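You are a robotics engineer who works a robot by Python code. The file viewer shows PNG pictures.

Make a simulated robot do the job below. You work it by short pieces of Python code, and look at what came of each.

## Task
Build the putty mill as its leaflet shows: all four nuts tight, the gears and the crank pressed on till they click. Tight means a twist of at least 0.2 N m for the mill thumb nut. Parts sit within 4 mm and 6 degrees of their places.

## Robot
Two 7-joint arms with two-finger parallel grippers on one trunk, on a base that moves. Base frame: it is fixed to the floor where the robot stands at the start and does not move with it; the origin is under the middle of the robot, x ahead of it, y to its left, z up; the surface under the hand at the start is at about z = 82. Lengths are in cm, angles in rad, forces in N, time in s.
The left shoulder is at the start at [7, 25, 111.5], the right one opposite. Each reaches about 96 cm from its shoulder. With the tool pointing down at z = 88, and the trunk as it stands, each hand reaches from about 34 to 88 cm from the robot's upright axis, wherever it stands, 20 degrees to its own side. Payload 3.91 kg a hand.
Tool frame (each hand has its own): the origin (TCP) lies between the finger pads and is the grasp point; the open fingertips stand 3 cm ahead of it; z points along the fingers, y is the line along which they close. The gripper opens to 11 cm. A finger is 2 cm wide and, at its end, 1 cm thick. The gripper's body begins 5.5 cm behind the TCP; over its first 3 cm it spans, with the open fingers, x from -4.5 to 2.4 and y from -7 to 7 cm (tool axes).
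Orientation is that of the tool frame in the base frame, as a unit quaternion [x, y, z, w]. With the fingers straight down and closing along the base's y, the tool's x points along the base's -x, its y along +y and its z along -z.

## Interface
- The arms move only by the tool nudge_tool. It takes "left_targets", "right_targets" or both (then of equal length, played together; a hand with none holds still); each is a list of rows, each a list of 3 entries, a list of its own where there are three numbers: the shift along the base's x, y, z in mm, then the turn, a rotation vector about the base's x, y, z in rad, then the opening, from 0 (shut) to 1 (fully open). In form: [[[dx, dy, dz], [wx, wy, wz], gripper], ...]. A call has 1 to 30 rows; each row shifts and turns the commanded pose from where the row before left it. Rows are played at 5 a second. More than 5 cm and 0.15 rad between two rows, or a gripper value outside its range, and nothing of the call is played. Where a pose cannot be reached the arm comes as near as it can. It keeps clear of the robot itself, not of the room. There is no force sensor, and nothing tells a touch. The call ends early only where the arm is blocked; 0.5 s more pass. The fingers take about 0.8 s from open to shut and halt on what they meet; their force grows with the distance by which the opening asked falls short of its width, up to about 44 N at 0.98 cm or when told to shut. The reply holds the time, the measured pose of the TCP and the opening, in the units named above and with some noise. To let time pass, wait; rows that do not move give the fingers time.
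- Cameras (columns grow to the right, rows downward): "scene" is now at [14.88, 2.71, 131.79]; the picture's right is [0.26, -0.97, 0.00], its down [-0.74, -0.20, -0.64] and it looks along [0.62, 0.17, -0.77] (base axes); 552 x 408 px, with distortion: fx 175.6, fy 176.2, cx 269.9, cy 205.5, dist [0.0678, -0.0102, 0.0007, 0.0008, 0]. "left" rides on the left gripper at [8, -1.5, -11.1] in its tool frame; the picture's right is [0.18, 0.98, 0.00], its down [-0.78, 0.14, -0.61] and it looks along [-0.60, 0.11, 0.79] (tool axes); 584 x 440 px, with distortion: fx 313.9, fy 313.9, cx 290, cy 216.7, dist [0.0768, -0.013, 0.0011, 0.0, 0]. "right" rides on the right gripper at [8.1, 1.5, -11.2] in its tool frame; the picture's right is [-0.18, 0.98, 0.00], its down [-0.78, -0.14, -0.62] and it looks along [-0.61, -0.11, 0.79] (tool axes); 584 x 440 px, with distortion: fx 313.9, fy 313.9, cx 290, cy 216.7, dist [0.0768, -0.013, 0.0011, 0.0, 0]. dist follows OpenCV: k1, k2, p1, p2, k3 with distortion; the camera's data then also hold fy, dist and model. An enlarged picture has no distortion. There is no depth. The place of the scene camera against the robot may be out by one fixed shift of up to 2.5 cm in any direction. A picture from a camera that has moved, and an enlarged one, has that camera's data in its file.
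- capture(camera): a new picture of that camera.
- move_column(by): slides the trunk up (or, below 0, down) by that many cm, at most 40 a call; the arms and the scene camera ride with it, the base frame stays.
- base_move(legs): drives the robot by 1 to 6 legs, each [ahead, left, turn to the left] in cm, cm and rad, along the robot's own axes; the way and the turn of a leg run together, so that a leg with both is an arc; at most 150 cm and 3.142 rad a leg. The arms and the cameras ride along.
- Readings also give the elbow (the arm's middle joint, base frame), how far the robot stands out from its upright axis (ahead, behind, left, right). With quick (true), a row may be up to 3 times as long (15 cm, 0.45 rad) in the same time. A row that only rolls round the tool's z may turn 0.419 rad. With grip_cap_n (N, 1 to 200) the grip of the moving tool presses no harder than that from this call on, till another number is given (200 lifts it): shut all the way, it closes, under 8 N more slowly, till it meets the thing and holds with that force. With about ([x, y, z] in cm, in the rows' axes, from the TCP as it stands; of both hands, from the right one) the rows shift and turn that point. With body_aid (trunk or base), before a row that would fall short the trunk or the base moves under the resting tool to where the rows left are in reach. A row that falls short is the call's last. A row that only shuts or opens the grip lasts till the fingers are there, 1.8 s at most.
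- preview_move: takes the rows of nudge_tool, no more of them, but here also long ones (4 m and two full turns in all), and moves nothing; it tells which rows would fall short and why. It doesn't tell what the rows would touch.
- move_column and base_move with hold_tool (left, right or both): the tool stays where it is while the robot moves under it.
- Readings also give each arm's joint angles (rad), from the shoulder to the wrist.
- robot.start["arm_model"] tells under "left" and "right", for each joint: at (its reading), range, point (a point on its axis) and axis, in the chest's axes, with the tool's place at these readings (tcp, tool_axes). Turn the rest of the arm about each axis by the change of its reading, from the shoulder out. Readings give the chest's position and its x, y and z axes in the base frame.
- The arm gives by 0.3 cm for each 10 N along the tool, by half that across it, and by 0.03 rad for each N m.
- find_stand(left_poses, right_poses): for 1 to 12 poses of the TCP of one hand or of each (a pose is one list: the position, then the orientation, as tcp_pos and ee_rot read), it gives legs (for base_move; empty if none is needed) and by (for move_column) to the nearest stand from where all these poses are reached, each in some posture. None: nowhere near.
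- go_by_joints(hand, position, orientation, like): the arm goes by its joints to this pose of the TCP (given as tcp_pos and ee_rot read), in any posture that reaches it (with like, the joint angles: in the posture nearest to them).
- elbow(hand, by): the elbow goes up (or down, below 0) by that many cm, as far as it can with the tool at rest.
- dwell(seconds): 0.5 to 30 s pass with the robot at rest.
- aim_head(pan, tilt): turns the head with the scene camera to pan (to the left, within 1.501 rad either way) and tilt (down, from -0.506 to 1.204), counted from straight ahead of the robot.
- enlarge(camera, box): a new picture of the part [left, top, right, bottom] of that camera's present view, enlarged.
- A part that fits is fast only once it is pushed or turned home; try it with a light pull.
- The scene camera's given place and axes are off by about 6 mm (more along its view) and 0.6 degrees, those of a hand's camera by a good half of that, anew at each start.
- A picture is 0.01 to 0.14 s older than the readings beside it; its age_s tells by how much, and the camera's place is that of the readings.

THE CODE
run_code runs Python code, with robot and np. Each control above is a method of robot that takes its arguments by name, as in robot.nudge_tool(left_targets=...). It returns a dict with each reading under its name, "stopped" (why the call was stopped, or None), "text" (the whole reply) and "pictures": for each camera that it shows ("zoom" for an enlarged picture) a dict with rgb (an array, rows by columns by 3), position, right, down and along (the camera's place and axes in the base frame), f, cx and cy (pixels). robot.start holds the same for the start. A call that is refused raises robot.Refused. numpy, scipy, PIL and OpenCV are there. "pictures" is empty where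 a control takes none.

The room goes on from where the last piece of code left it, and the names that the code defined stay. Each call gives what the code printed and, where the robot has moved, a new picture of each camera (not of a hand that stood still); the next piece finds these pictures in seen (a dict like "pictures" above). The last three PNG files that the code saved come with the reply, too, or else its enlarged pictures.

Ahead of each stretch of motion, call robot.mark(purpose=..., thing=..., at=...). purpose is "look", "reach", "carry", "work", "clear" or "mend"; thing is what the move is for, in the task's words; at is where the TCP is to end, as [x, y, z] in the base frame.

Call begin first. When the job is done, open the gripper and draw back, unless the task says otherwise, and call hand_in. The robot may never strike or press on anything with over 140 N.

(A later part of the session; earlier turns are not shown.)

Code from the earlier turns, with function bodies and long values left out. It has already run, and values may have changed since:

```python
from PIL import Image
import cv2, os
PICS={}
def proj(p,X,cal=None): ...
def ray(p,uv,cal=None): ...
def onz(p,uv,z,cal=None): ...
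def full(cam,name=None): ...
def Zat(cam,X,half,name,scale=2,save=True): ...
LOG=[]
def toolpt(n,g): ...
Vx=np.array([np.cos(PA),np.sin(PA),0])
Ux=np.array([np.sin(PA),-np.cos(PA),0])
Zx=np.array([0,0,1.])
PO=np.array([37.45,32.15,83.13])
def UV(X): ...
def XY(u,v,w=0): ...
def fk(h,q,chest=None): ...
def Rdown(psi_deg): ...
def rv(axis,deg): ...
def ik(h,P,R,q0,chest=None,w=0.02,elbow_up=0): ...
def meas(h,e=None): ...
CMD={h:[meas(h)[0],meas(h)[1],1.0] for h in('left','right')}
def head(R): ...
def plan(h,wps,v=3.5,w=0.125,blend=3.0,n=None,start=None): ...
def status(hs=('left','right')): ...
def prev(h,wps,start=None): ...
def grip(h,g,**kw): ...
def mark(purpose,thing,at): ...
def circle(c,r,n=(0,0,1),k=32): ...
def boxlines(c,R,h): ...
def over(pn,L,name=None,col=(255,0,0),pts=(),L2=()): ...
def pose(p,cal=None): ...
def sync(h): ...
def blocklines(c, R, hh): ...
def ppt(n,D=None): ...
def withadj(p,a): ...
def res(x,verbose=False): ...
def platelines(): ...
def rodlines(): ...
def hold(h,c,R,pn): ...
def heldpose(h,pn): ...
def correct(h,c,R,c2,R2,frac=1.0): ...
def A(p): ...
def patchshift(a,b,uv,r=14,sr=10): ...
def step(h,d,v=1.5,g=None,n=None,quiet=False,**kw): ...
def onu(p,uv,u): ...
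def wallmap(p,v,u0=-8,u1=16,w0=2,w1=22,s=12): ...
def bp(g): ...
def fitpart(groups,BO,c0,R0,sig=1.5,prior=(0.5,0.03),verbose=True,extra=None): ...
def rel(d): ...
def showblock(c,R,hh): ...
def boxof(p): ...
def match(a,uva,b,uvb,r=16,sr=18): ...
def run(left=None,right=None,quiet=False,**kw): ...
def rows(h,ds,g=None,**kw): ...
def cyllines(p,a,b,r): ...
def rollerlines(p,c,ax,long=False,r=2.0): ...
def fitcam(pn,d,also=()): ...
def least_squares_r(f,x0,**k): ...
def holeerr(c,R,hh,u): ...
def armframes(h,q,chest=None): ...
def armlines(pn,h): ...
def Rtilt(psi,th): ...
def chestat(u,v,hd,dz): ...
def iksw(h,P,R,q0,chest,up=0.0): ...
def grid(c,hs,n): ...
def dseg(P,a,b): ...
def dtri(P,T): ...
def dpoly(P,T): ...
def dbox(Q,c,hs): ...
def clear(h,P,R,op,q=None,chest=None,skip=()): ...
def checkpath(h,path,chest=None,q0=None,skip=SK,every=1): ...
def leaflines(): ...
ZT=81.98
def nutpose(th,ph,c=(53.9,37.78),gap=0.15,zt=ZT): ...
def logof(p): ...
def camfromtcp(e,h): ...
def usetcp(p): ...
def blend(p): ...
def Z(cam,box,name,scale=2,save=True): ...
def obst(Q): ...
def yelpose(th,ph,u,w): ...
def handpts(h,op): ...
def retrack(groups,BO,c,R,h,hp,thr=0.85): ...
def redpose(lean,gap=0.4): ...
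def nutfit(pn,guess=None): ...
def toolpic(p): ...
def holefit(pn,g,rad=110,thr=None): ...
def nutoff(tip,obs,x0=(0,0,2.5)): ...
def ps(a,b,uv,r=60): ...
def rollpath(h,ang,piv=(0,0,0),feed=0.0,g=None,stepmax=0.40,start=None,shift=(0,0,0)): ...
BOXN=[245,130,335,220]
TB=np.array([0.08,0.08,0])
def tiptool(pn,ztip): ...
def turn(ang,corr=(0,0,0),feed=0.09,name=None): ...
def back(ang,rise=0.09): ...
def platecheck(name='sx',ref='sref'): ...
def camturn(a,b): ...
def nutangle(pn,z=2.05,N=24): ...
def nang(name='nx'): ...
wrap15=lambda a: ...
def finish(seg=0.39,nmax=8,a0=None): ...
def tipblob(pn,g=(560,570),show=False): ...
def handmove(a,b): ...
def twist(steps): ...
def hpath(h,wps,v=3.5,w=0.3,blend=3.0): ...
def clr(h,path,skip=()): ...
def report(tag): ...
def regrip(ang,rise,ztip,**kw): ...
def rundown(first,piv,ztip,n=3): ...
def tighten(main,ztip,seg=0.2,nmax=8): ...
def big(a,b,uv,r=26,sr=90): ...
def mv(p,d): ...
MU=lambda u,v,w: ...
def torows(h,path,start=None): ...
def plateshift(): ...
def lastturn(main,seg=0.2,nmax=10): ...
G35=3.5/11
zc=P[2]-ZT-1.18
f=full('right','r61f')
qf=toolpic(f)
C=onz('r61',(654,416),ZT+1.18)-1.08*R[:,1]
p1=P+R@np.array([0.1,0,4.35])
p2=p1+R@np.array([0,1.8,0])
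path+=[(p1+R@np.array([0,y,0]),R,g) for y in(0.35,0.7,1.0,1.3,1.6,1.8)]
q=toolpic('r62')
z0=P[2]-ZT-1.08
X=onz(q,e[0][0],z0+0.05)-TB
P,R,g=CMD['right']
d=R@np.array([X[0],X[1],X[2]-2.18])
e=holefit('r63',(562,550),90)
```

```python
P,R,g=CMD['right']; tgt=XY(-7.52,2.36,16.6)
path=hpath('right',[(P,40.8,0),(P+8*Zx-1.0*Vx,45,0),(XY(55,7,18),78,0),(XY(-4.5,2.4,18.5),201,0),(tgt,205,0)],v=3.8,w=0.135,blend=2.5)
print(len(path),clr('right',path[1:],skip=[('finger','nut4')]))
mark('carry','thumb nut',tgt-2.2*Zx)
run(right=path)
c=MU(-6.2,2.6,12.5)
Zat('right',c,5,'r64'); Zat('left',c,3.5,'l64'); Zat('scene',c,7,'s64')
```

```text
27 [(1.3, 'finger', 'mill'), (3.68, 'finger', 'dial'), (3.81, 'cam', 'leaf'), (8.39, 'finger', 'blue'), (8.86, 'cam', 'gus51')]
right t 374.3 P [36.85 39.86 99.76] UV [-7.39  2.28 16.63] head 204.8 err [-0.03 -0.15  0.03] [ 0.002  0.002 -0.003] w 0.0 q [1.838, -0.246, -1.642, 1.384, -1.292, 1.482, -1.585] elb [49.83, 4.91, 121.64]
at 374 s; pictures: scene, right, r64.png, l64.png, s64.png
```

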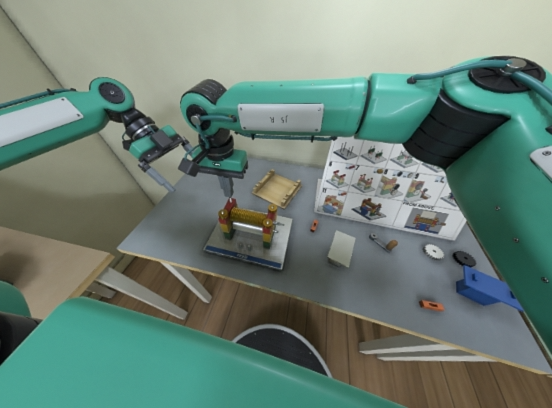

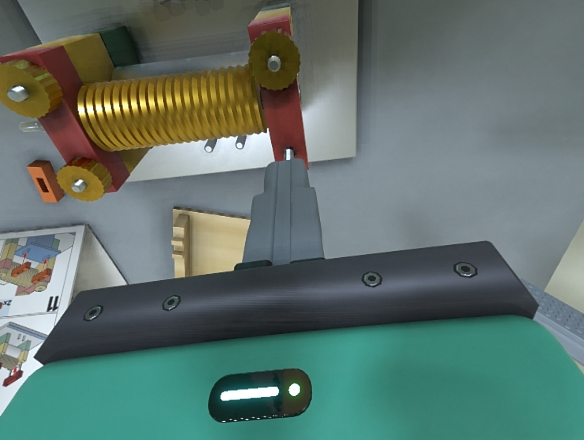

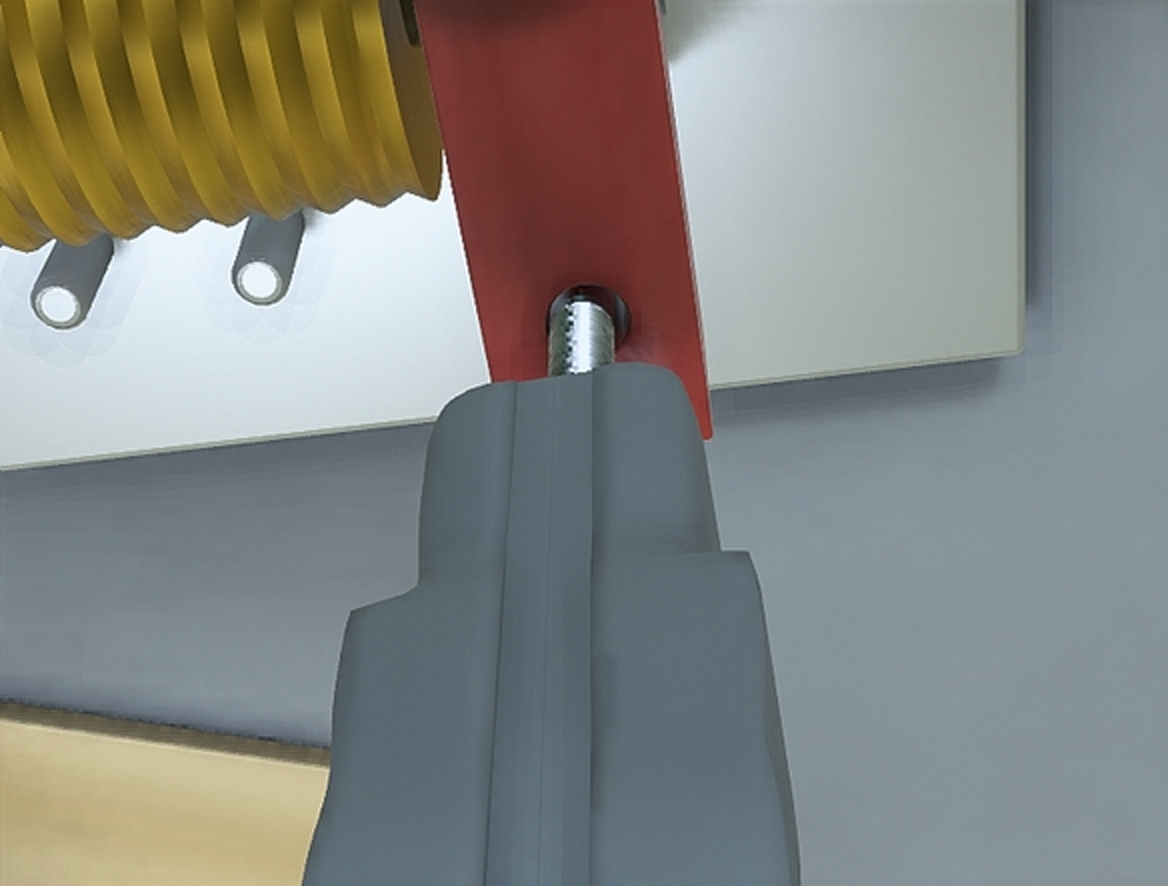

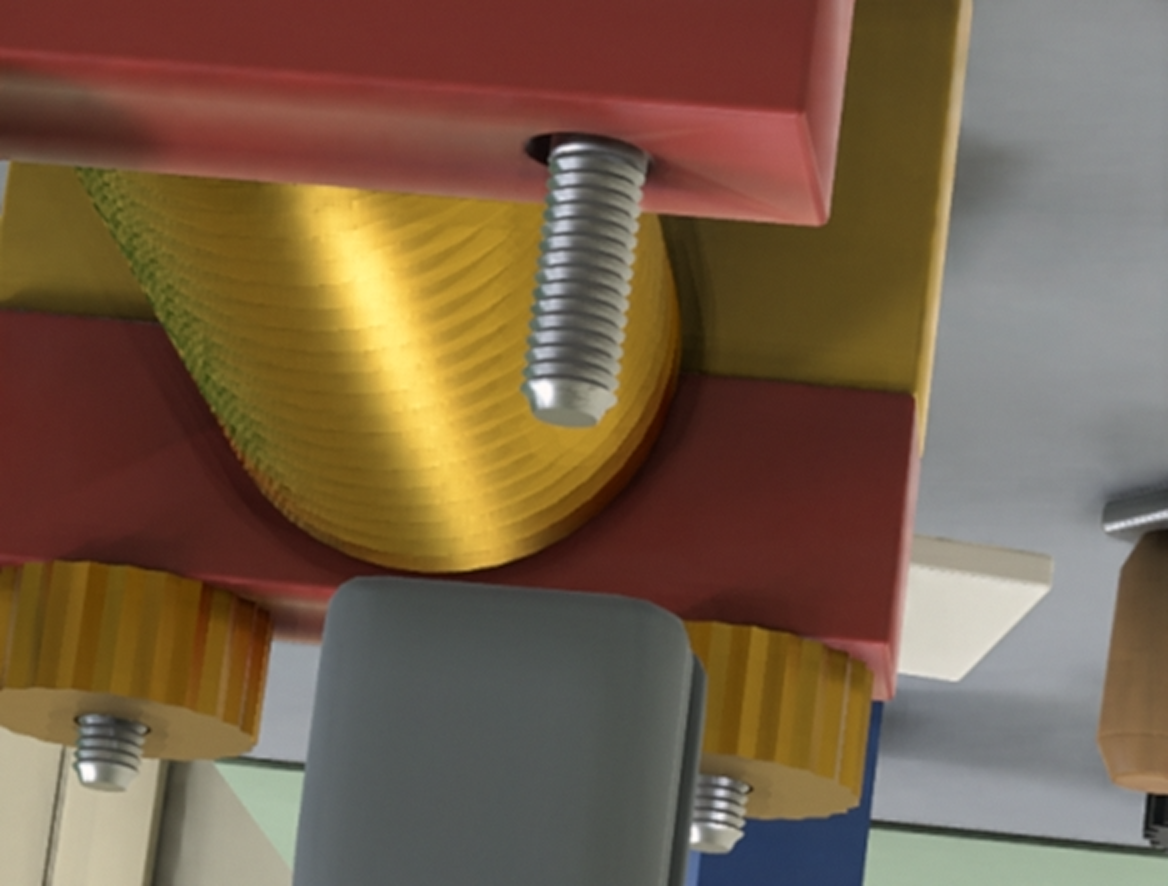

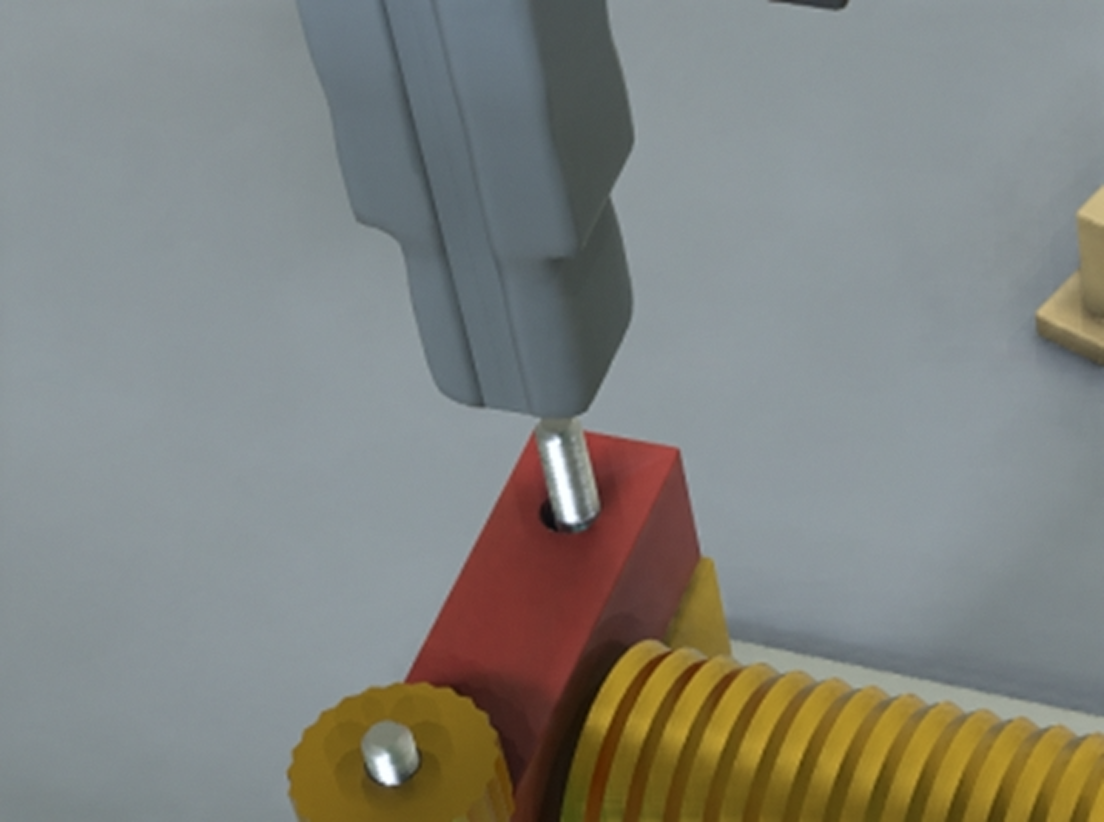

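```python
Z('scene',[360,150,552,330],'s65a'); Z('scene',[200,150,400,310],'s65b'); Z('scene',[150,240,552,408],'s65c')
```

```text
at 374 s; pictures: s65a.png, s65b.png, s65c.png
```

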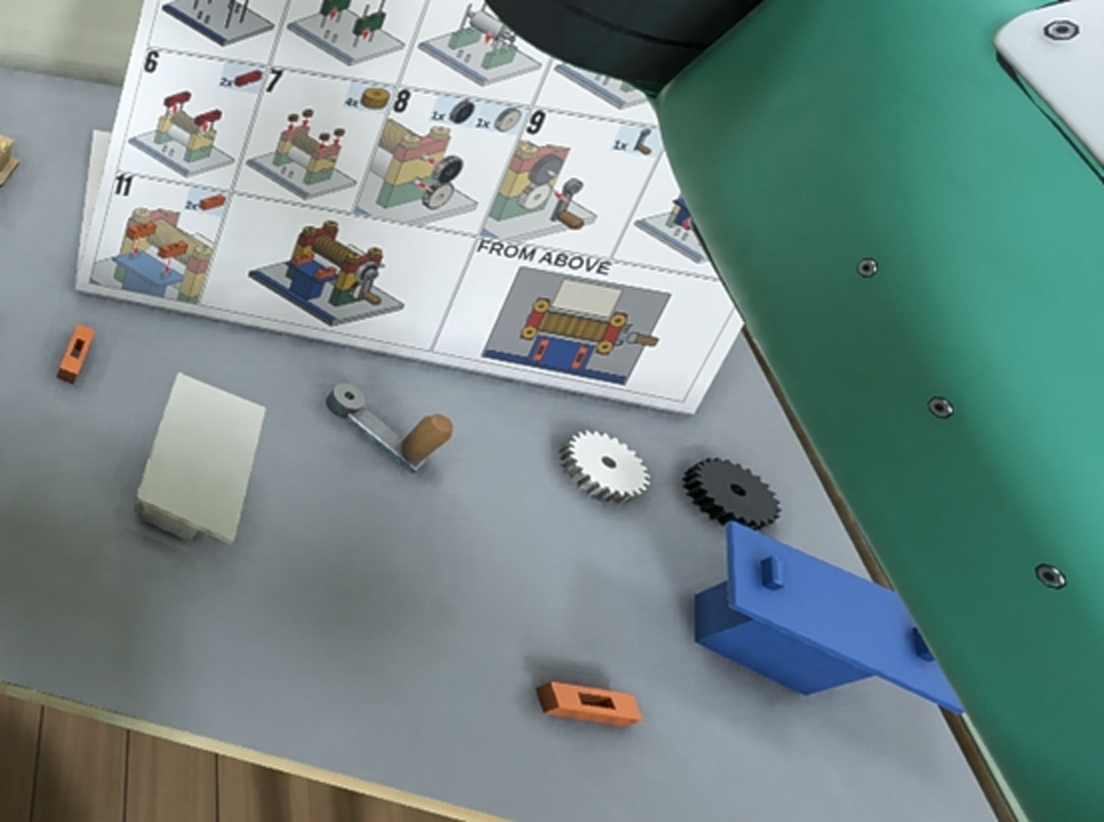

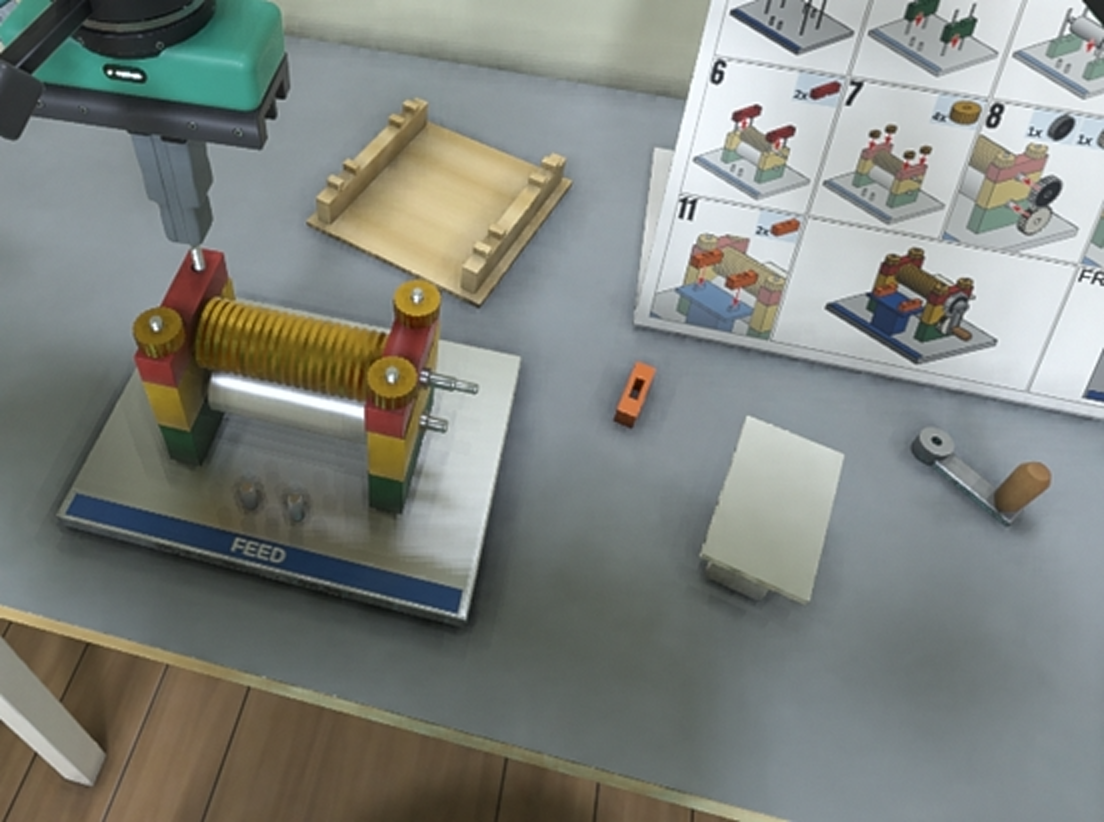

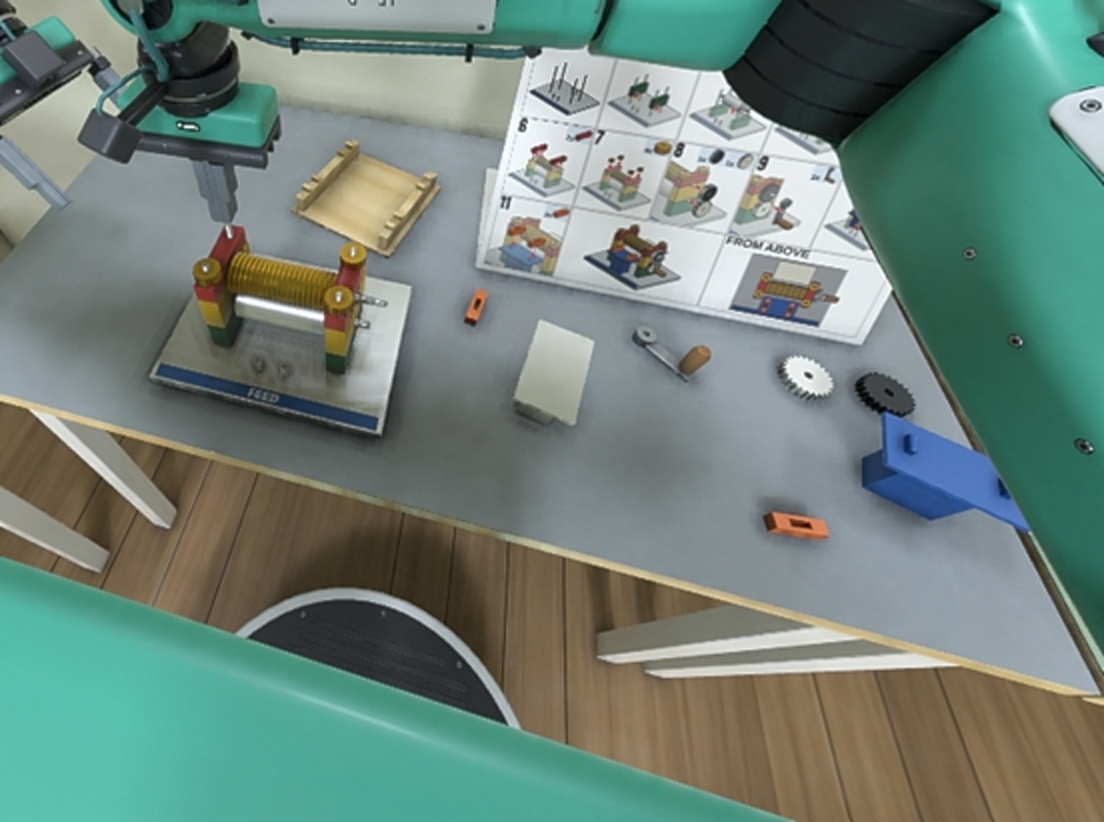

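```python
Zat('left',XY(68,14,0),22,'l65'); print(proj(PICS['l65'],XY(70.5,18.6,-0.5)))
p=full('left','l65f'); Image.fromarray(cv2.resize(p['rgb'],None,fx=2,fy=2,interpolation=cv2.INTER_CUBIC)).save('a.png')
print(LOG[-1])
```

```text
[705.8318 454.0612]
{'stopped': None, 't': 374.3, 'left_tcp_pos': [33.73, 54.48, 100.24], 'left_ee_rot': [0.605, 0.718, -0.223, 0.264], 'left_gripper_width': 10.93, 'left_joint angles': [1.56, 1.412, -1.468, 1.852, 2.274, -1.491, -1.335], 'left_elbow': [-5.57, 66.52, 111.67], 'right_tcp_pos': [36.85, 39.86, 99.76], 'right_ee_rot': [-0.215, 0.977, 0.001, -0.001], 'right_gripper_width': 0.0, 'right_joint angles': [1.838, -0.246, -1.642, 1.384, -1.292, 1.482, -1.585], 'right_elbow': [49.83, 4.91, 121.64], "right joints allow a turn about the tool's z of": [3.316, -1.396], 'trunk travel left (down, up)': [-55.0, 39.0], 'robot x, y, heading': [3.99, 0.98, 0.379], 'stands out': [55.4, 29.0, 71.5, 31.9], 'chest position': [4.21, 1.42, 111.53], 'chest axes': [[0.929, 0.37, -0.0034], [-0.37, 0.929, -0.0026], [0.0022, 0.0037, 1.0]], 'head pan, tilt': [0.262, 0.869], 'cams': {'scene': {'position': array([ 16.7 ,   9.22, 131.9 ]), 'right': array([ 0.5982, -0.8013,  0.0016]), 'down': array([-0.6138, -0.4595, -0.642 ]), 'along': array([ 0.5152,  0.3831, -0.7667]), 'f': 175.6, 'cx': 269.9, 'cy': 205.5, 'fy': 176.2, 'dist': array([ 0.0678, -0.0102,  0.0007,  0.0008,  0.    ]), 'model': 'radial', 'age_s': 0.016, 'cam': 'scene'}, 'left': {'position': array([ 30.  ,  67.32, 103.45]), 'right': array([ 0.9463,  0.3017, -0.1164]), 'down': array([ 0.1723, -0.1658,  0.971 ]), 'along': array([ 0.2736, -0.9389, -0.2089]), 'f': 313.9, 'cx': 290.0, 'cy': 216.7, 'fy': 313.9, 'dist': array([ 0.0768, -0.013 ,  0.0011,  0.    ,  0.    ]), 'model': 'radial', 'age_s': 0.032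, 'cam': 'left'}, 'right': {'position': array([ 28.83,  37.98, 110.96]), 'right': array([-0.2512,  0.9679,  0.002 ]), 'down': array([0.764 , 0.1971, 0.6144]), 'along': array([ 0.5943,  0.1559, -0.7889]), 'f': 313.9, 'cx': 290.0, 'cy': 216.7, 'fy': 313.9, 'dist': array([ 0.0768, -0.013 ,  0.0011,  0.    ,  0.    ]), 'model': 'radial', 'age_s': 0.038, 'cam': 'right'}}, 'cmd': {'left': [array([ 33.5353,  54.2616, 100.13  ]), array([[-0.133 ,  0.9848,  0.1116],
       [ 0.7544,  0.1736, -0.633 ],
       [-0.6428,  0.    , -0.766 ]]), np.float64(1.0)], 'right': [array([36.876 , 40.0107, 99.73  ]), array([[-0.9063, -0.4226,  0.    ],
       [-0.4226,  0.9063,  0.    ],
       [ 0.    ,  0.    , -1.    ]]), np.float64(0.0)]}}
at 374 s; pictures: l65.png, a.png
```

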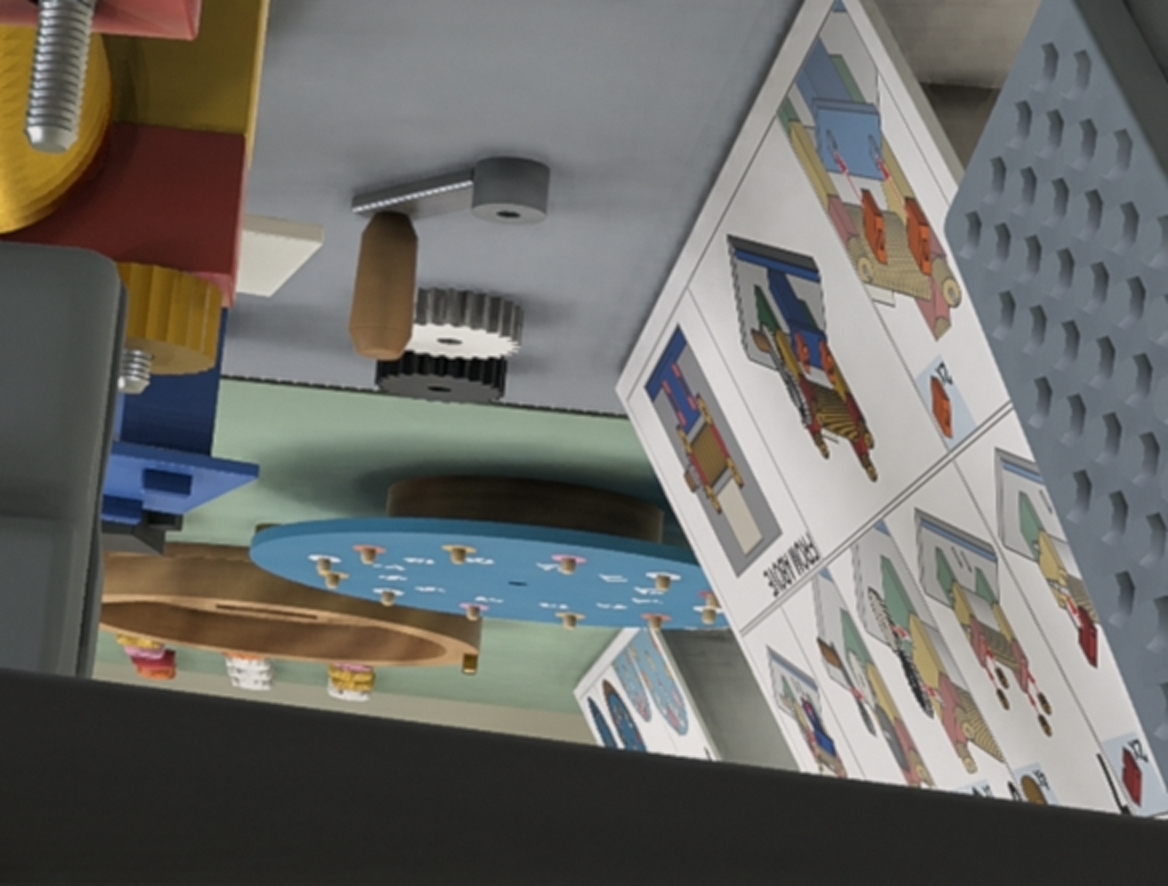

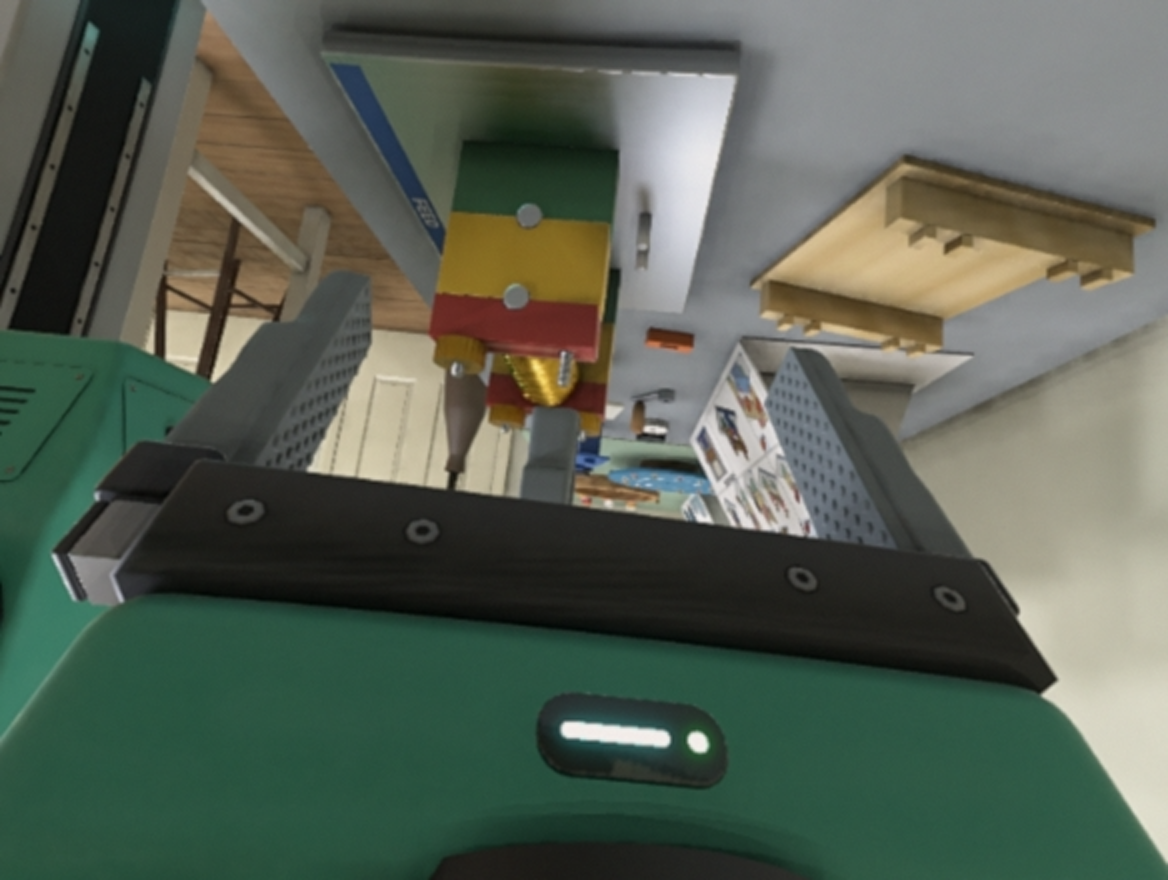

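```python
P,R,g=CMD['right']; t1=XY(62,9,18)
path=hpath('right',[(P,205,0),(XY(-4.5,2.4,18.8),201,0.1),(XY(50,6,19.5),70,G35),(t1,45,G35)],v=4.0,w=0.14,blend=2.5)
print(len(path),clr('right',path[1:],skip=[('finger','nut4')]))
mark('mend','thumb nut',t1)
run(right=path)
Z('scene',[400,170,552,320],'s66'); p=full('right','r66f'); Image.fromarray(cv2.resize(p['rgb'],None,fx=2,fy=2,interpolation=cv2.INTER_CUBIC)).save('a.png')
```

```text
23 [(3.31, 'finger', 'mill')]
right t 380.0 P [ 68.62 -21.91 101.14] UV [61.74  9.08 18.01] head 44.9 err [-0.02  0.27  0.01] [ 0.003  0.003 -0.001] w 3.53 q [2.166, 1.276, -2.051, 1.854, -1.384, 1.614, 0.136] elb [44.26, -50.42, 118.33]
at 380 s; pictures: scene, right, s66.png, a.png
```

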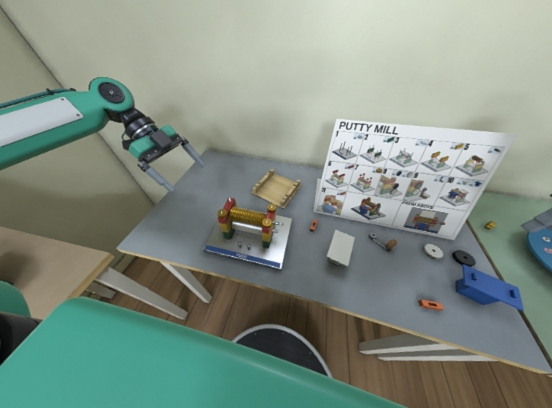

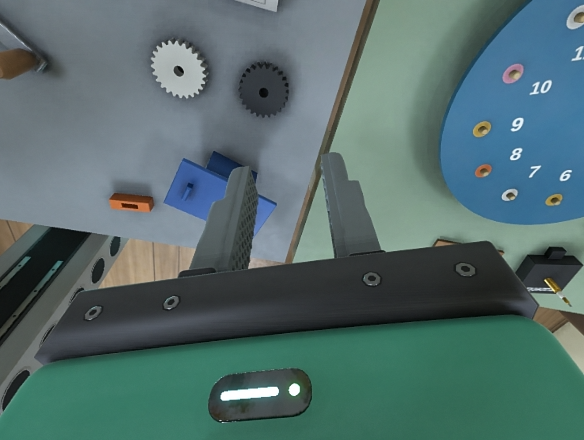

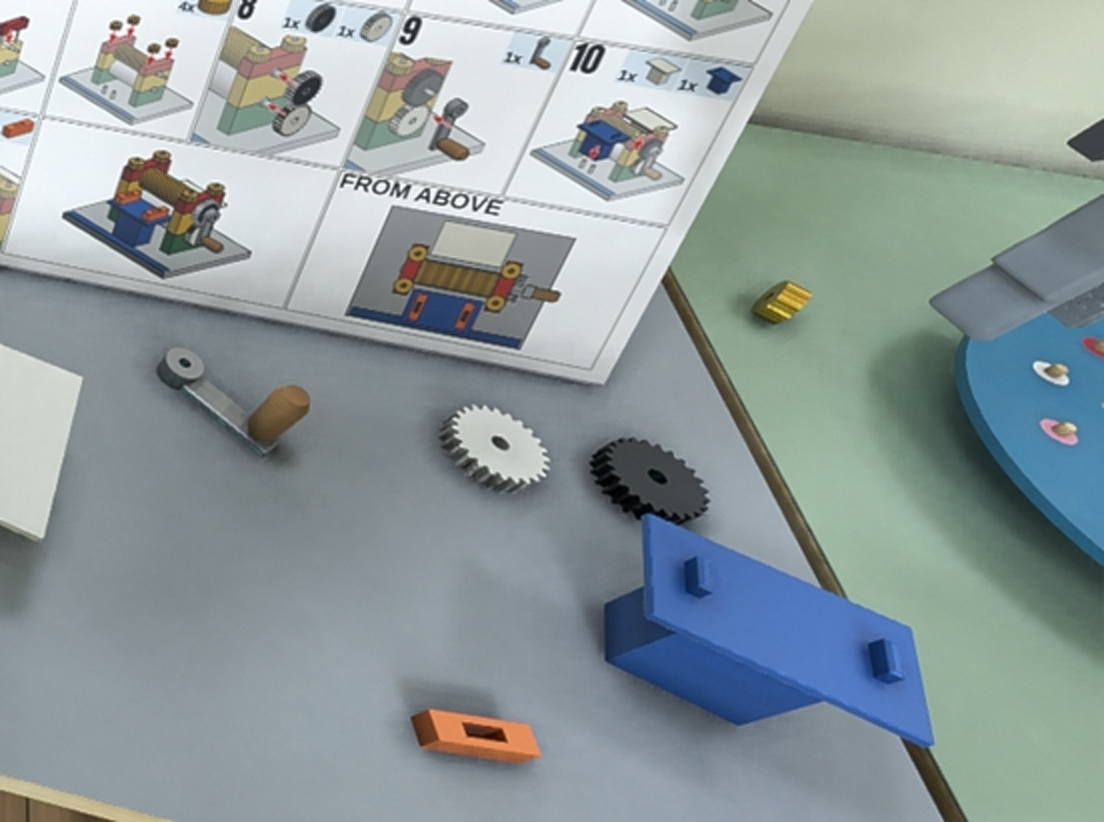

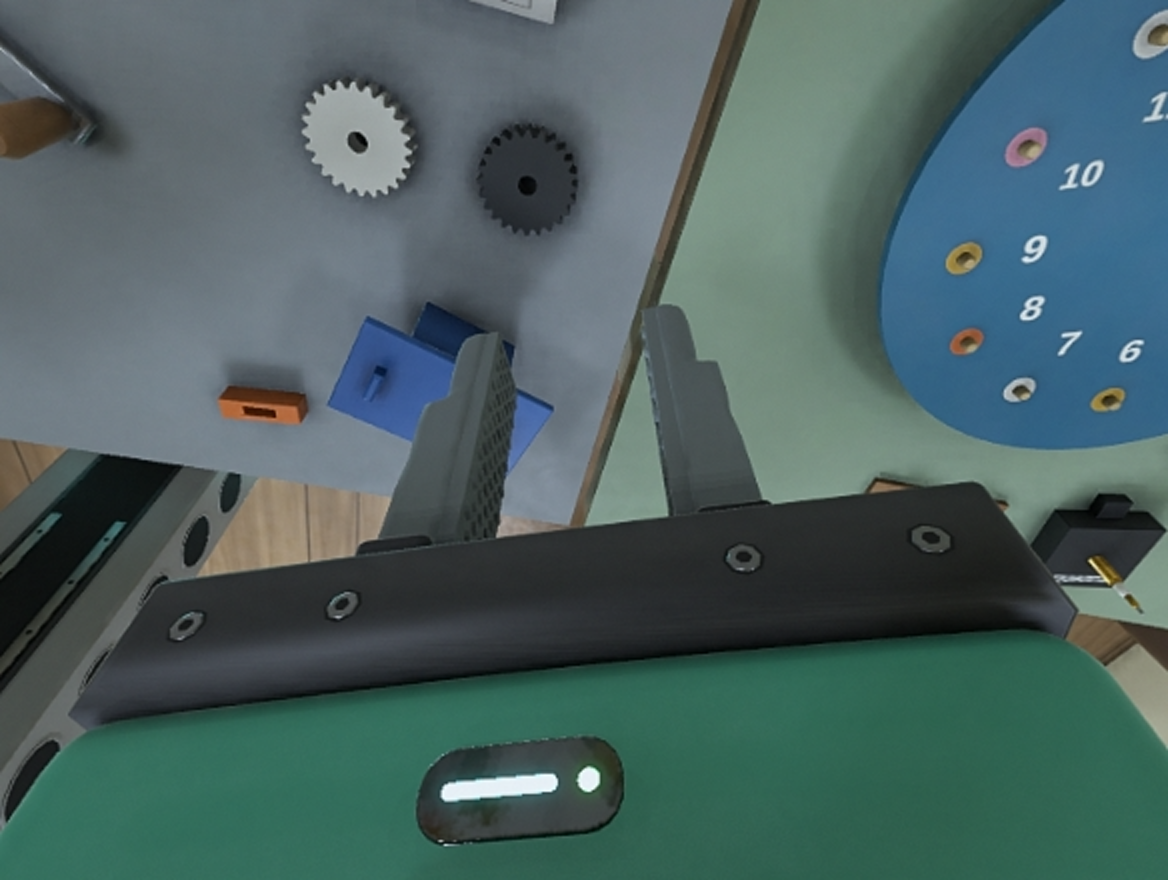

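```python
X=onz(A(PICS['s66']),(782,302),ZT+1.18); print(UV(X))
A(Zat('scene',X,6,'s67'))
```

```text
[70.95 22.66  0.03]
at 380 s; pictures: s67.png
```

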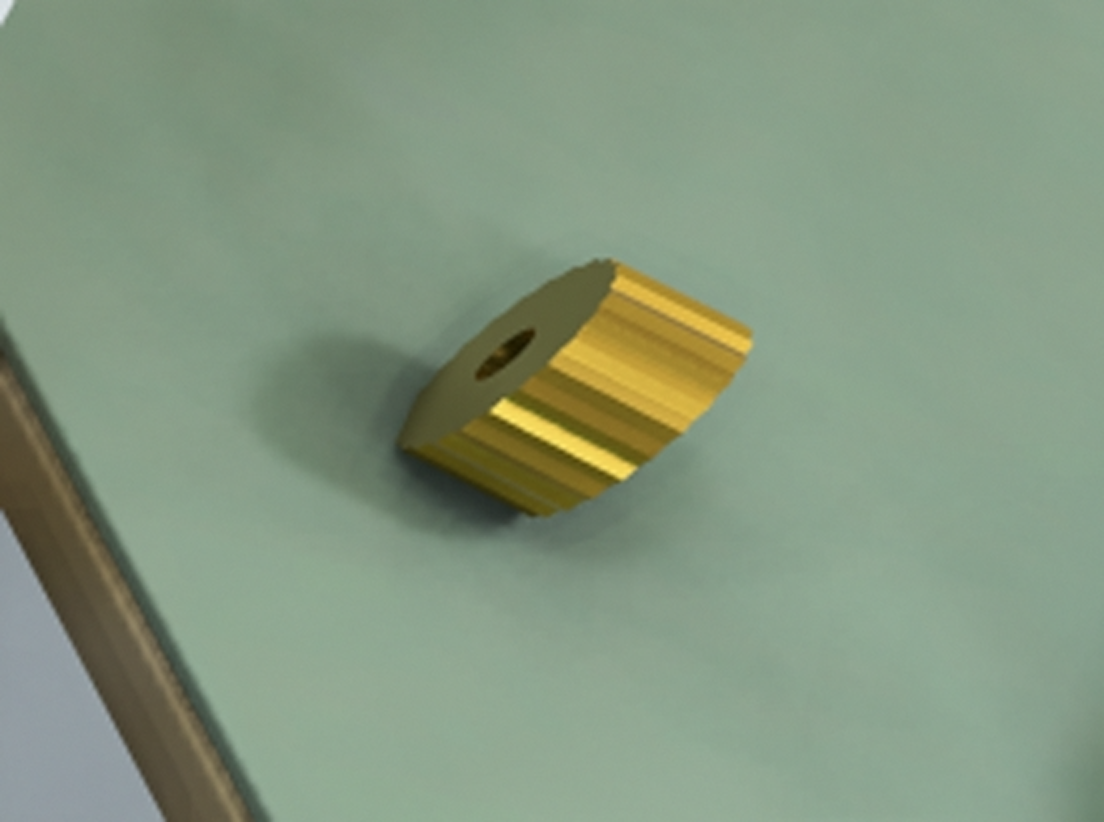

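```python
a=onz('s67',(614,262),ZT+2.36); b=onz('s67',(753,331),ZT+2.36); n=(b-a)/np.linalg.norm(b-a); print(np.linalg.norm(b-a))
F=onz('s67',(505,353),ZT+1.18); C=F+0.54*n; hd=np.degrees(np.arctan2(n[1],n[0]))+90; print(UV(C),hd)
P,R,g=CMD['right']; hov=C+0.6*n+rel((0,0,0))*0 if False else C+0.6*n; hov=hov+0.3*Ux-0.0*Vx; hov[2]=PO[2]+8.0
path=hpath('right',[(P,45,G35),(hov+np.array([0,0,4])-1.5*Vx,hd+3,G35),(hov,hd,G35)],v=3.2,w=0.135,blend=2.5)
print(len(path),clr('right',path[1:],skip=[('finger','nut4')])); checkpath('right',path)
```

```text
1.1249820495336889
[70.84 22.61  0.03] -12.125459295590716
11 [(3.43, 'finger', 'dial'), (6.12, 'body', 'leaf')]
worst [((3.43, 'finger', 'dial'), 10, np.float64(0.0), [1.54, 1.07, -1.56, 1.23, -1.58, 1.55, 0.76]), ((3.92, 'finger', 'dial'), 9, np.float64(0.0), [1.56, 1.08, -1.57, 1.25, -1.57, 1.57, 0.75]), ((5.3, 'finger', 'dial'), 8, np.float64(0.0), [1.61, 1.1, -1.6, 1.29, -1.56, 1.59, 0.73])] max ik err 0.0 end q [1.54, 1.07, -1.56, 1.23, -1.58, 1.55, 0.76]
at 380 s; pictures: none, as the robot has not moved
```

```python
G32=3.2/11
path=hpath('right',[(P,45,G35),(hov+np.array([0,0,4])-1.5*Vx,hd+3,G32),(hov,hd,G32)],v=3.2,w=0.135,blend=2.5)
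mark('mend','thumb nut',hov-4.4*Zx)
run(right=path)
Zat('right',C,5,'r68'); f=full('right','r68f')
```

```text
right t 382.8 P [ 84.38 -26.32  91.23] UV [71.64 22.11  8.1 ] head 347.4 err [-0.16 -0.06  0.1 ] [ 0.002  0.002 -0.009] w 3.19 q [1.901, 1.033, -2.138, 1.25, -1.316, 1.358, 0.74] elb [51.58, -42.84, 117.55]
at 383 s; pictures: scene, right, r68.png
```

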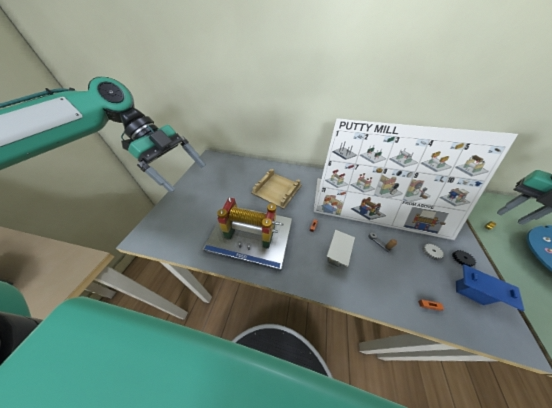

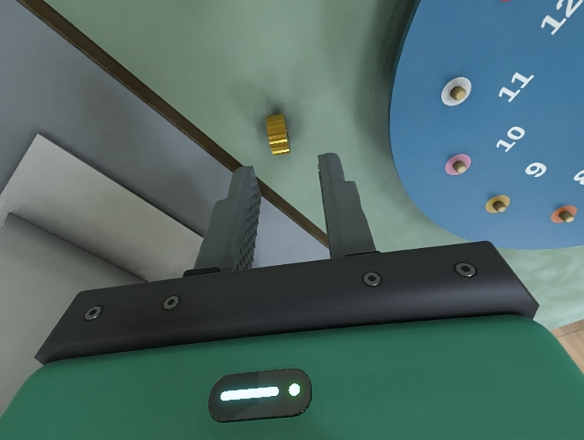

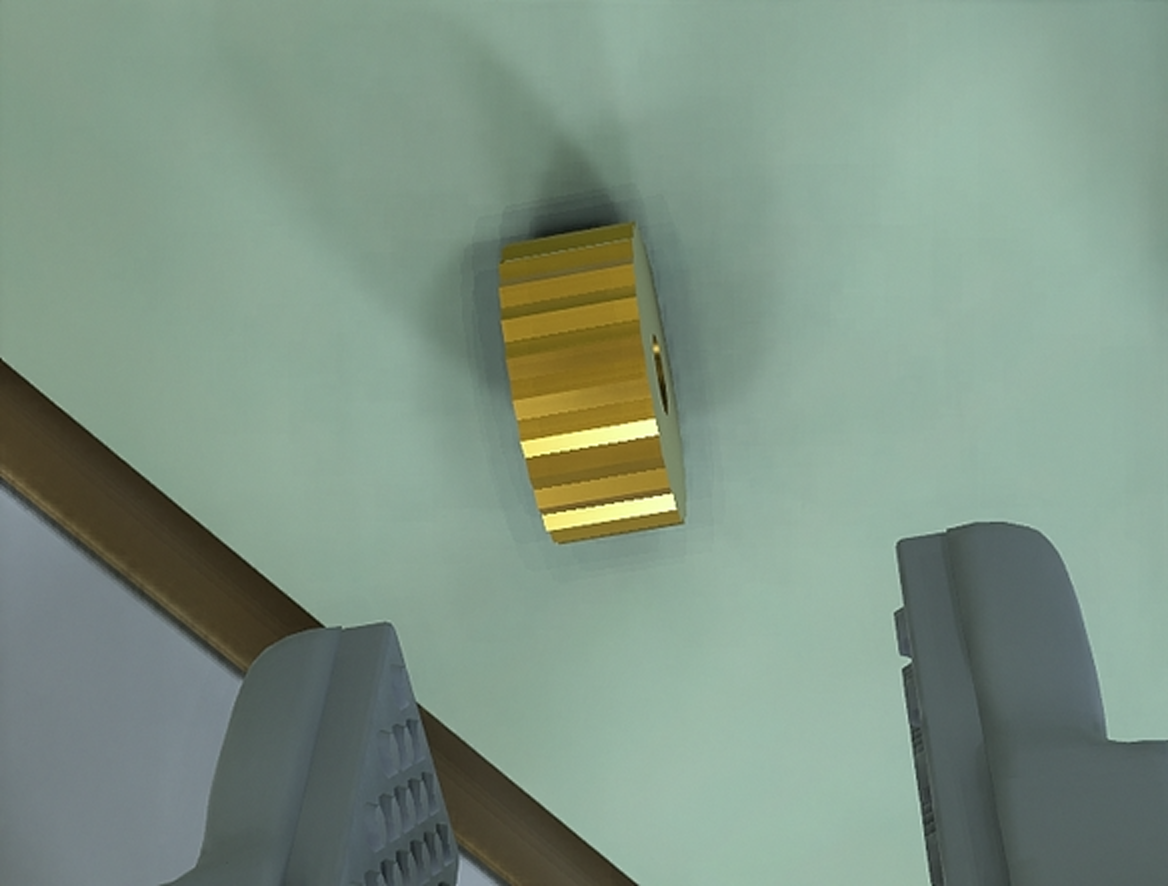

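```python
q=toolpic('r68'); P,R=meas('right'); zc=P[2]-ZT-1.18+0.05
Cc=onz(q,(660,374),zc)-TB; t0=pose(q)[1]; d1=ray(q,(635,223))[1]; d2=ray(q,(685,522))[1]; print(Cc,2*np.linalg.norm(Cc+TB-t0)*np.sin(np.arccos(d1@d2)/2))
qf=toolpic('r68f'); D=[onz(qf,uv,P[2]-PO[2]-3)-TB for uv in[(391,110),(392,150),(403,185)]]; print(D)
P,R,g=CMD['right']; y1=Cc[1]-1.08+1.6-0.45; y2=y1+0.45+1.2
print(y1,y2,'outer finger at',y2+1.6+1.3)
if min(d_[1] for d_ in D)-(y2+2.9)>0.25 and abs(Cc[0])<0.8:
    p1=P+R@np.array([Cc[0],y1,zc+1.18-1.75-3]); mark('mend','thumb nut',p1+R@np.array([0,1.65,0]))
    path=plan('right',[(p1*np.array([1,1,0])+np.array([0,0,p1[2]+2]),None,None),(p1,None,None)],v=1.8,blend=1.0)+[(p1+R@np.array([0,y,0]),R,g) for y in(0.35,0.7,1.0,1.3,1.55,1.65)]
    run(right=path)
    Z('right',[200,90,380,230],'r69')
```

```text
[ 0.2498 -0.0604  8.12  ] 2.458429415645668
[array([1.7806, 5.7278, 5.1   ]), array([-0.5186,  5.8448,  5.1   ]), array([-3.0003,  6.5524,  5.1   ])]
0.00956178735596519 1.6595617873559652 outer finger at 4.559561787355965
right t 385.4 P [ 84.46 -27.9   86.53] UV [73.14 21.6   3.4 ] head 347.4 err [ 0.02  0.03 -0.05] [ 0.002 -0.    -0.009] w 3.2 q [1.841, 1.042, -2.183, 1.234, -1.306, 1.262, 0.707] elb [51.65, -43.01, 116.48]
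at 385 s; pictures: scene, right, r69.png
```

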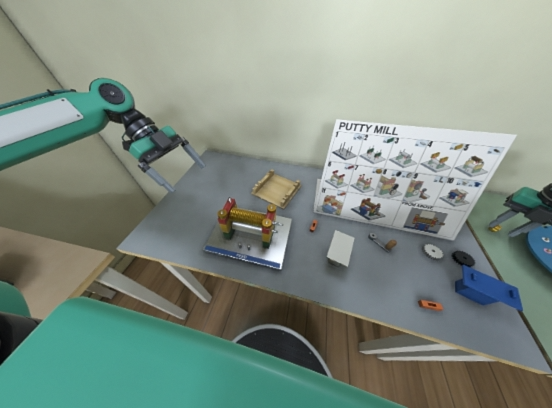

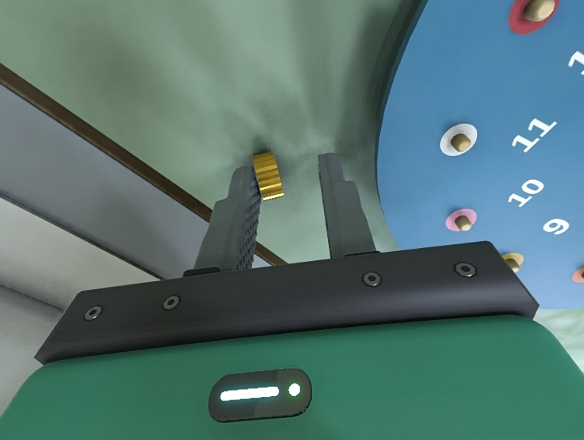

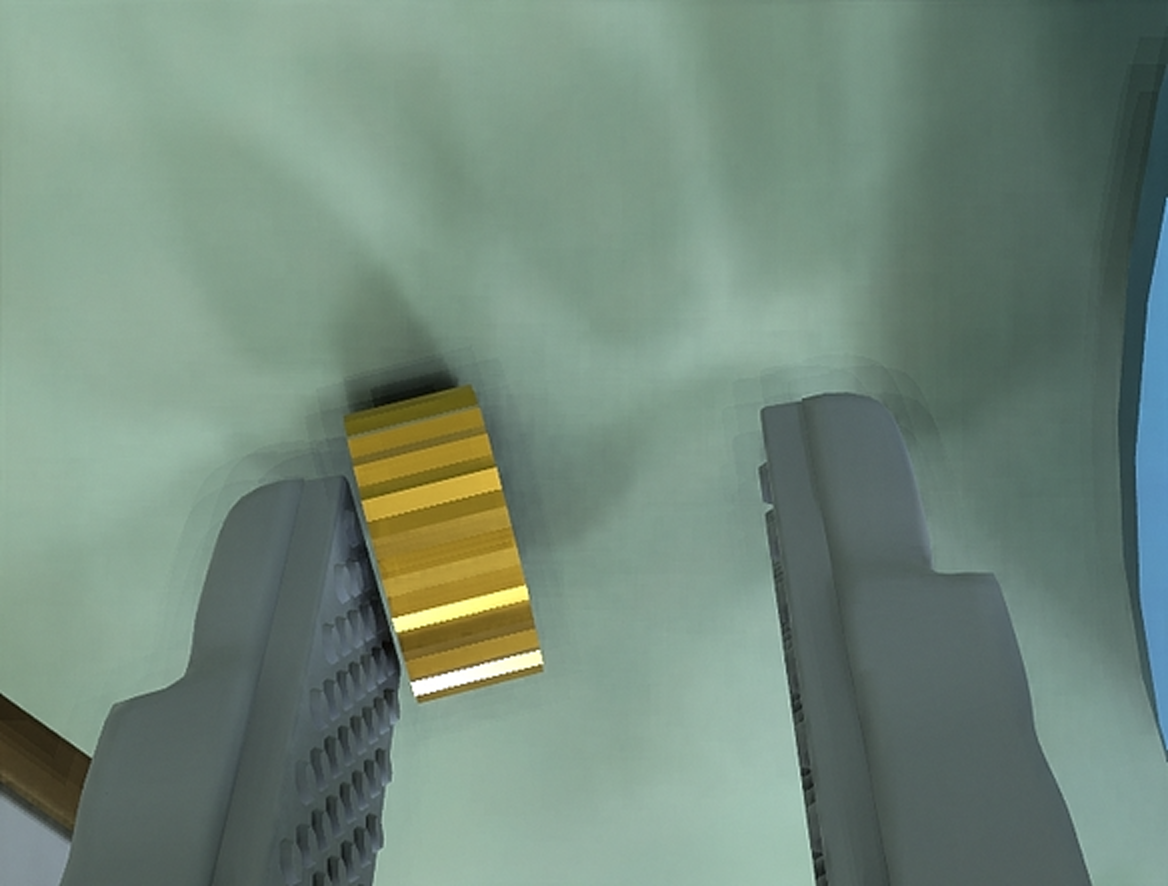

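```python
def onx(q,uv,x):
    t,d=ray(q,uv); return t+d*(x-t[0])/d[0]
q=toolpic('r69')
for uv in[(762,408),(870,394),(900,425),(932,572),(993,575),(1035,735),(1090,880)]: print(uv,onx(q,uv,1.08)-TB)
P,R=meas('right')
for w in(2.5,3,3.5): print(w,[(onz(q,uv,P[2]-PO[2]-w)-TB).round(2) for uv in[(1136,420),(1140,620),(1160,740)]])
A(Zat('scene',XY(73,21,1),7,'s69'))
```

```text
(762, 408) [1.     1.6945 3.0083]
(870, 394) [1.     2.5393 2.9553]
(900, 425) [1.     2.7031 2.3806]
(932, 572) [1.     2.661  0.2676]
(993, 575) [1.     3.0464 0.1196]
(1035, 735) [ 1.      3.0103 -1.6851]
(1090, 880) [ 1.      3.0711 -3.0362]
2.5 [array([1.56, 4.16, 0.9 ]), array([-0.07,  4.17,  0.9 ]), array([-1.18,  4.31,  0.9 ])]
3 [array([1.83, 4.05, 0.4 ]), array([0.28, 4.07, 0.4 ]), array([-0.79,  4.2 ,  0.4 ])]
3.5 [array([ 2.11,  3.95, -0.1 ]), array([ 0.62,  3.96, -0.1 ]), array([-0.4 ,  4.09, -0.1 ])]
at 385 s; pictures: s69.png
```

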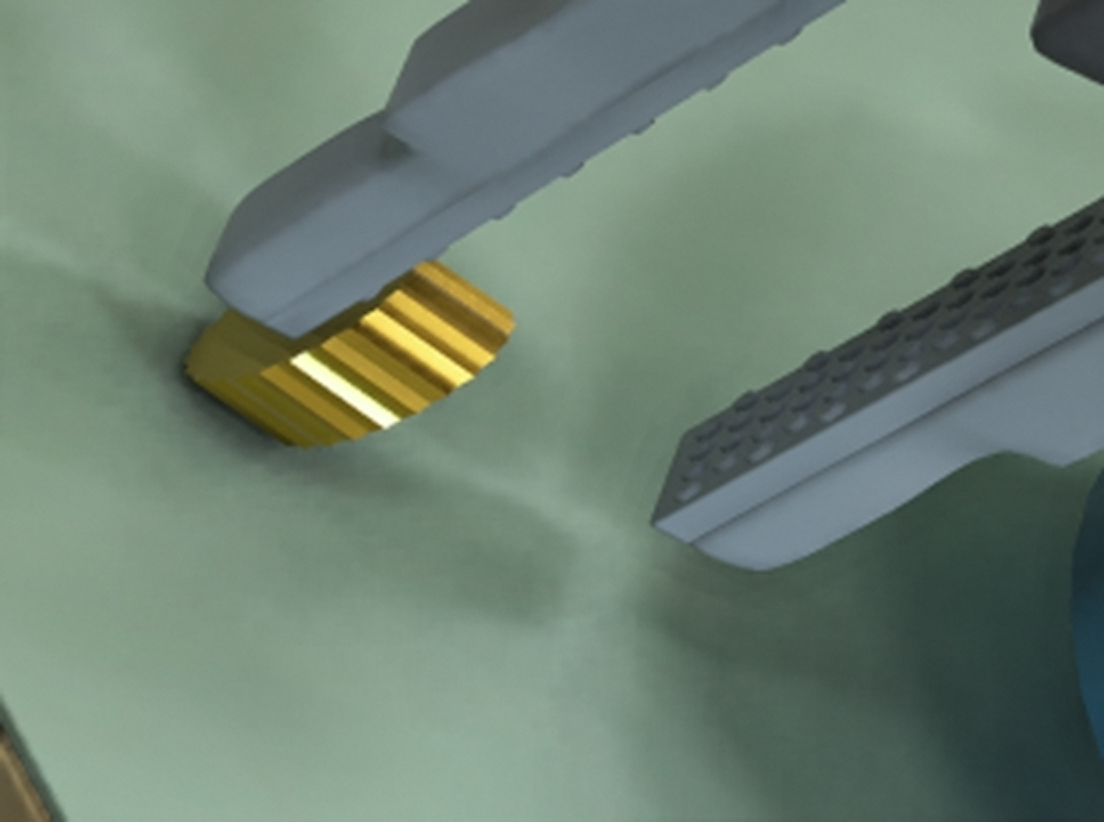

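```python
P,R,g=CMD['right']; ds=[R@np.array([0,0.28,-0.28]),R@np.array([0,0.28,-0.2]),R@np.array([0,0.22,-0.1])]
mark('mend','thumb nut',P+sum(ds))
rows('right',ds)
Z('right',[200,90,380,230],'r70')
```

```text
right t 386.4 P [ 84.19 -28.62  87.31] UV [73.71 21.09  4.18] head 347.4 err [-0.08  0.08  0.15] [ 0.002 -0.    -0.009] w 3.19 q [1.857, 1.059, -2.182, 1.241, -1.311, 1.276, 0.7] elb [51.09, -43.64, 116.4]
at 386 s; pictures: scene, right, r70.png
```

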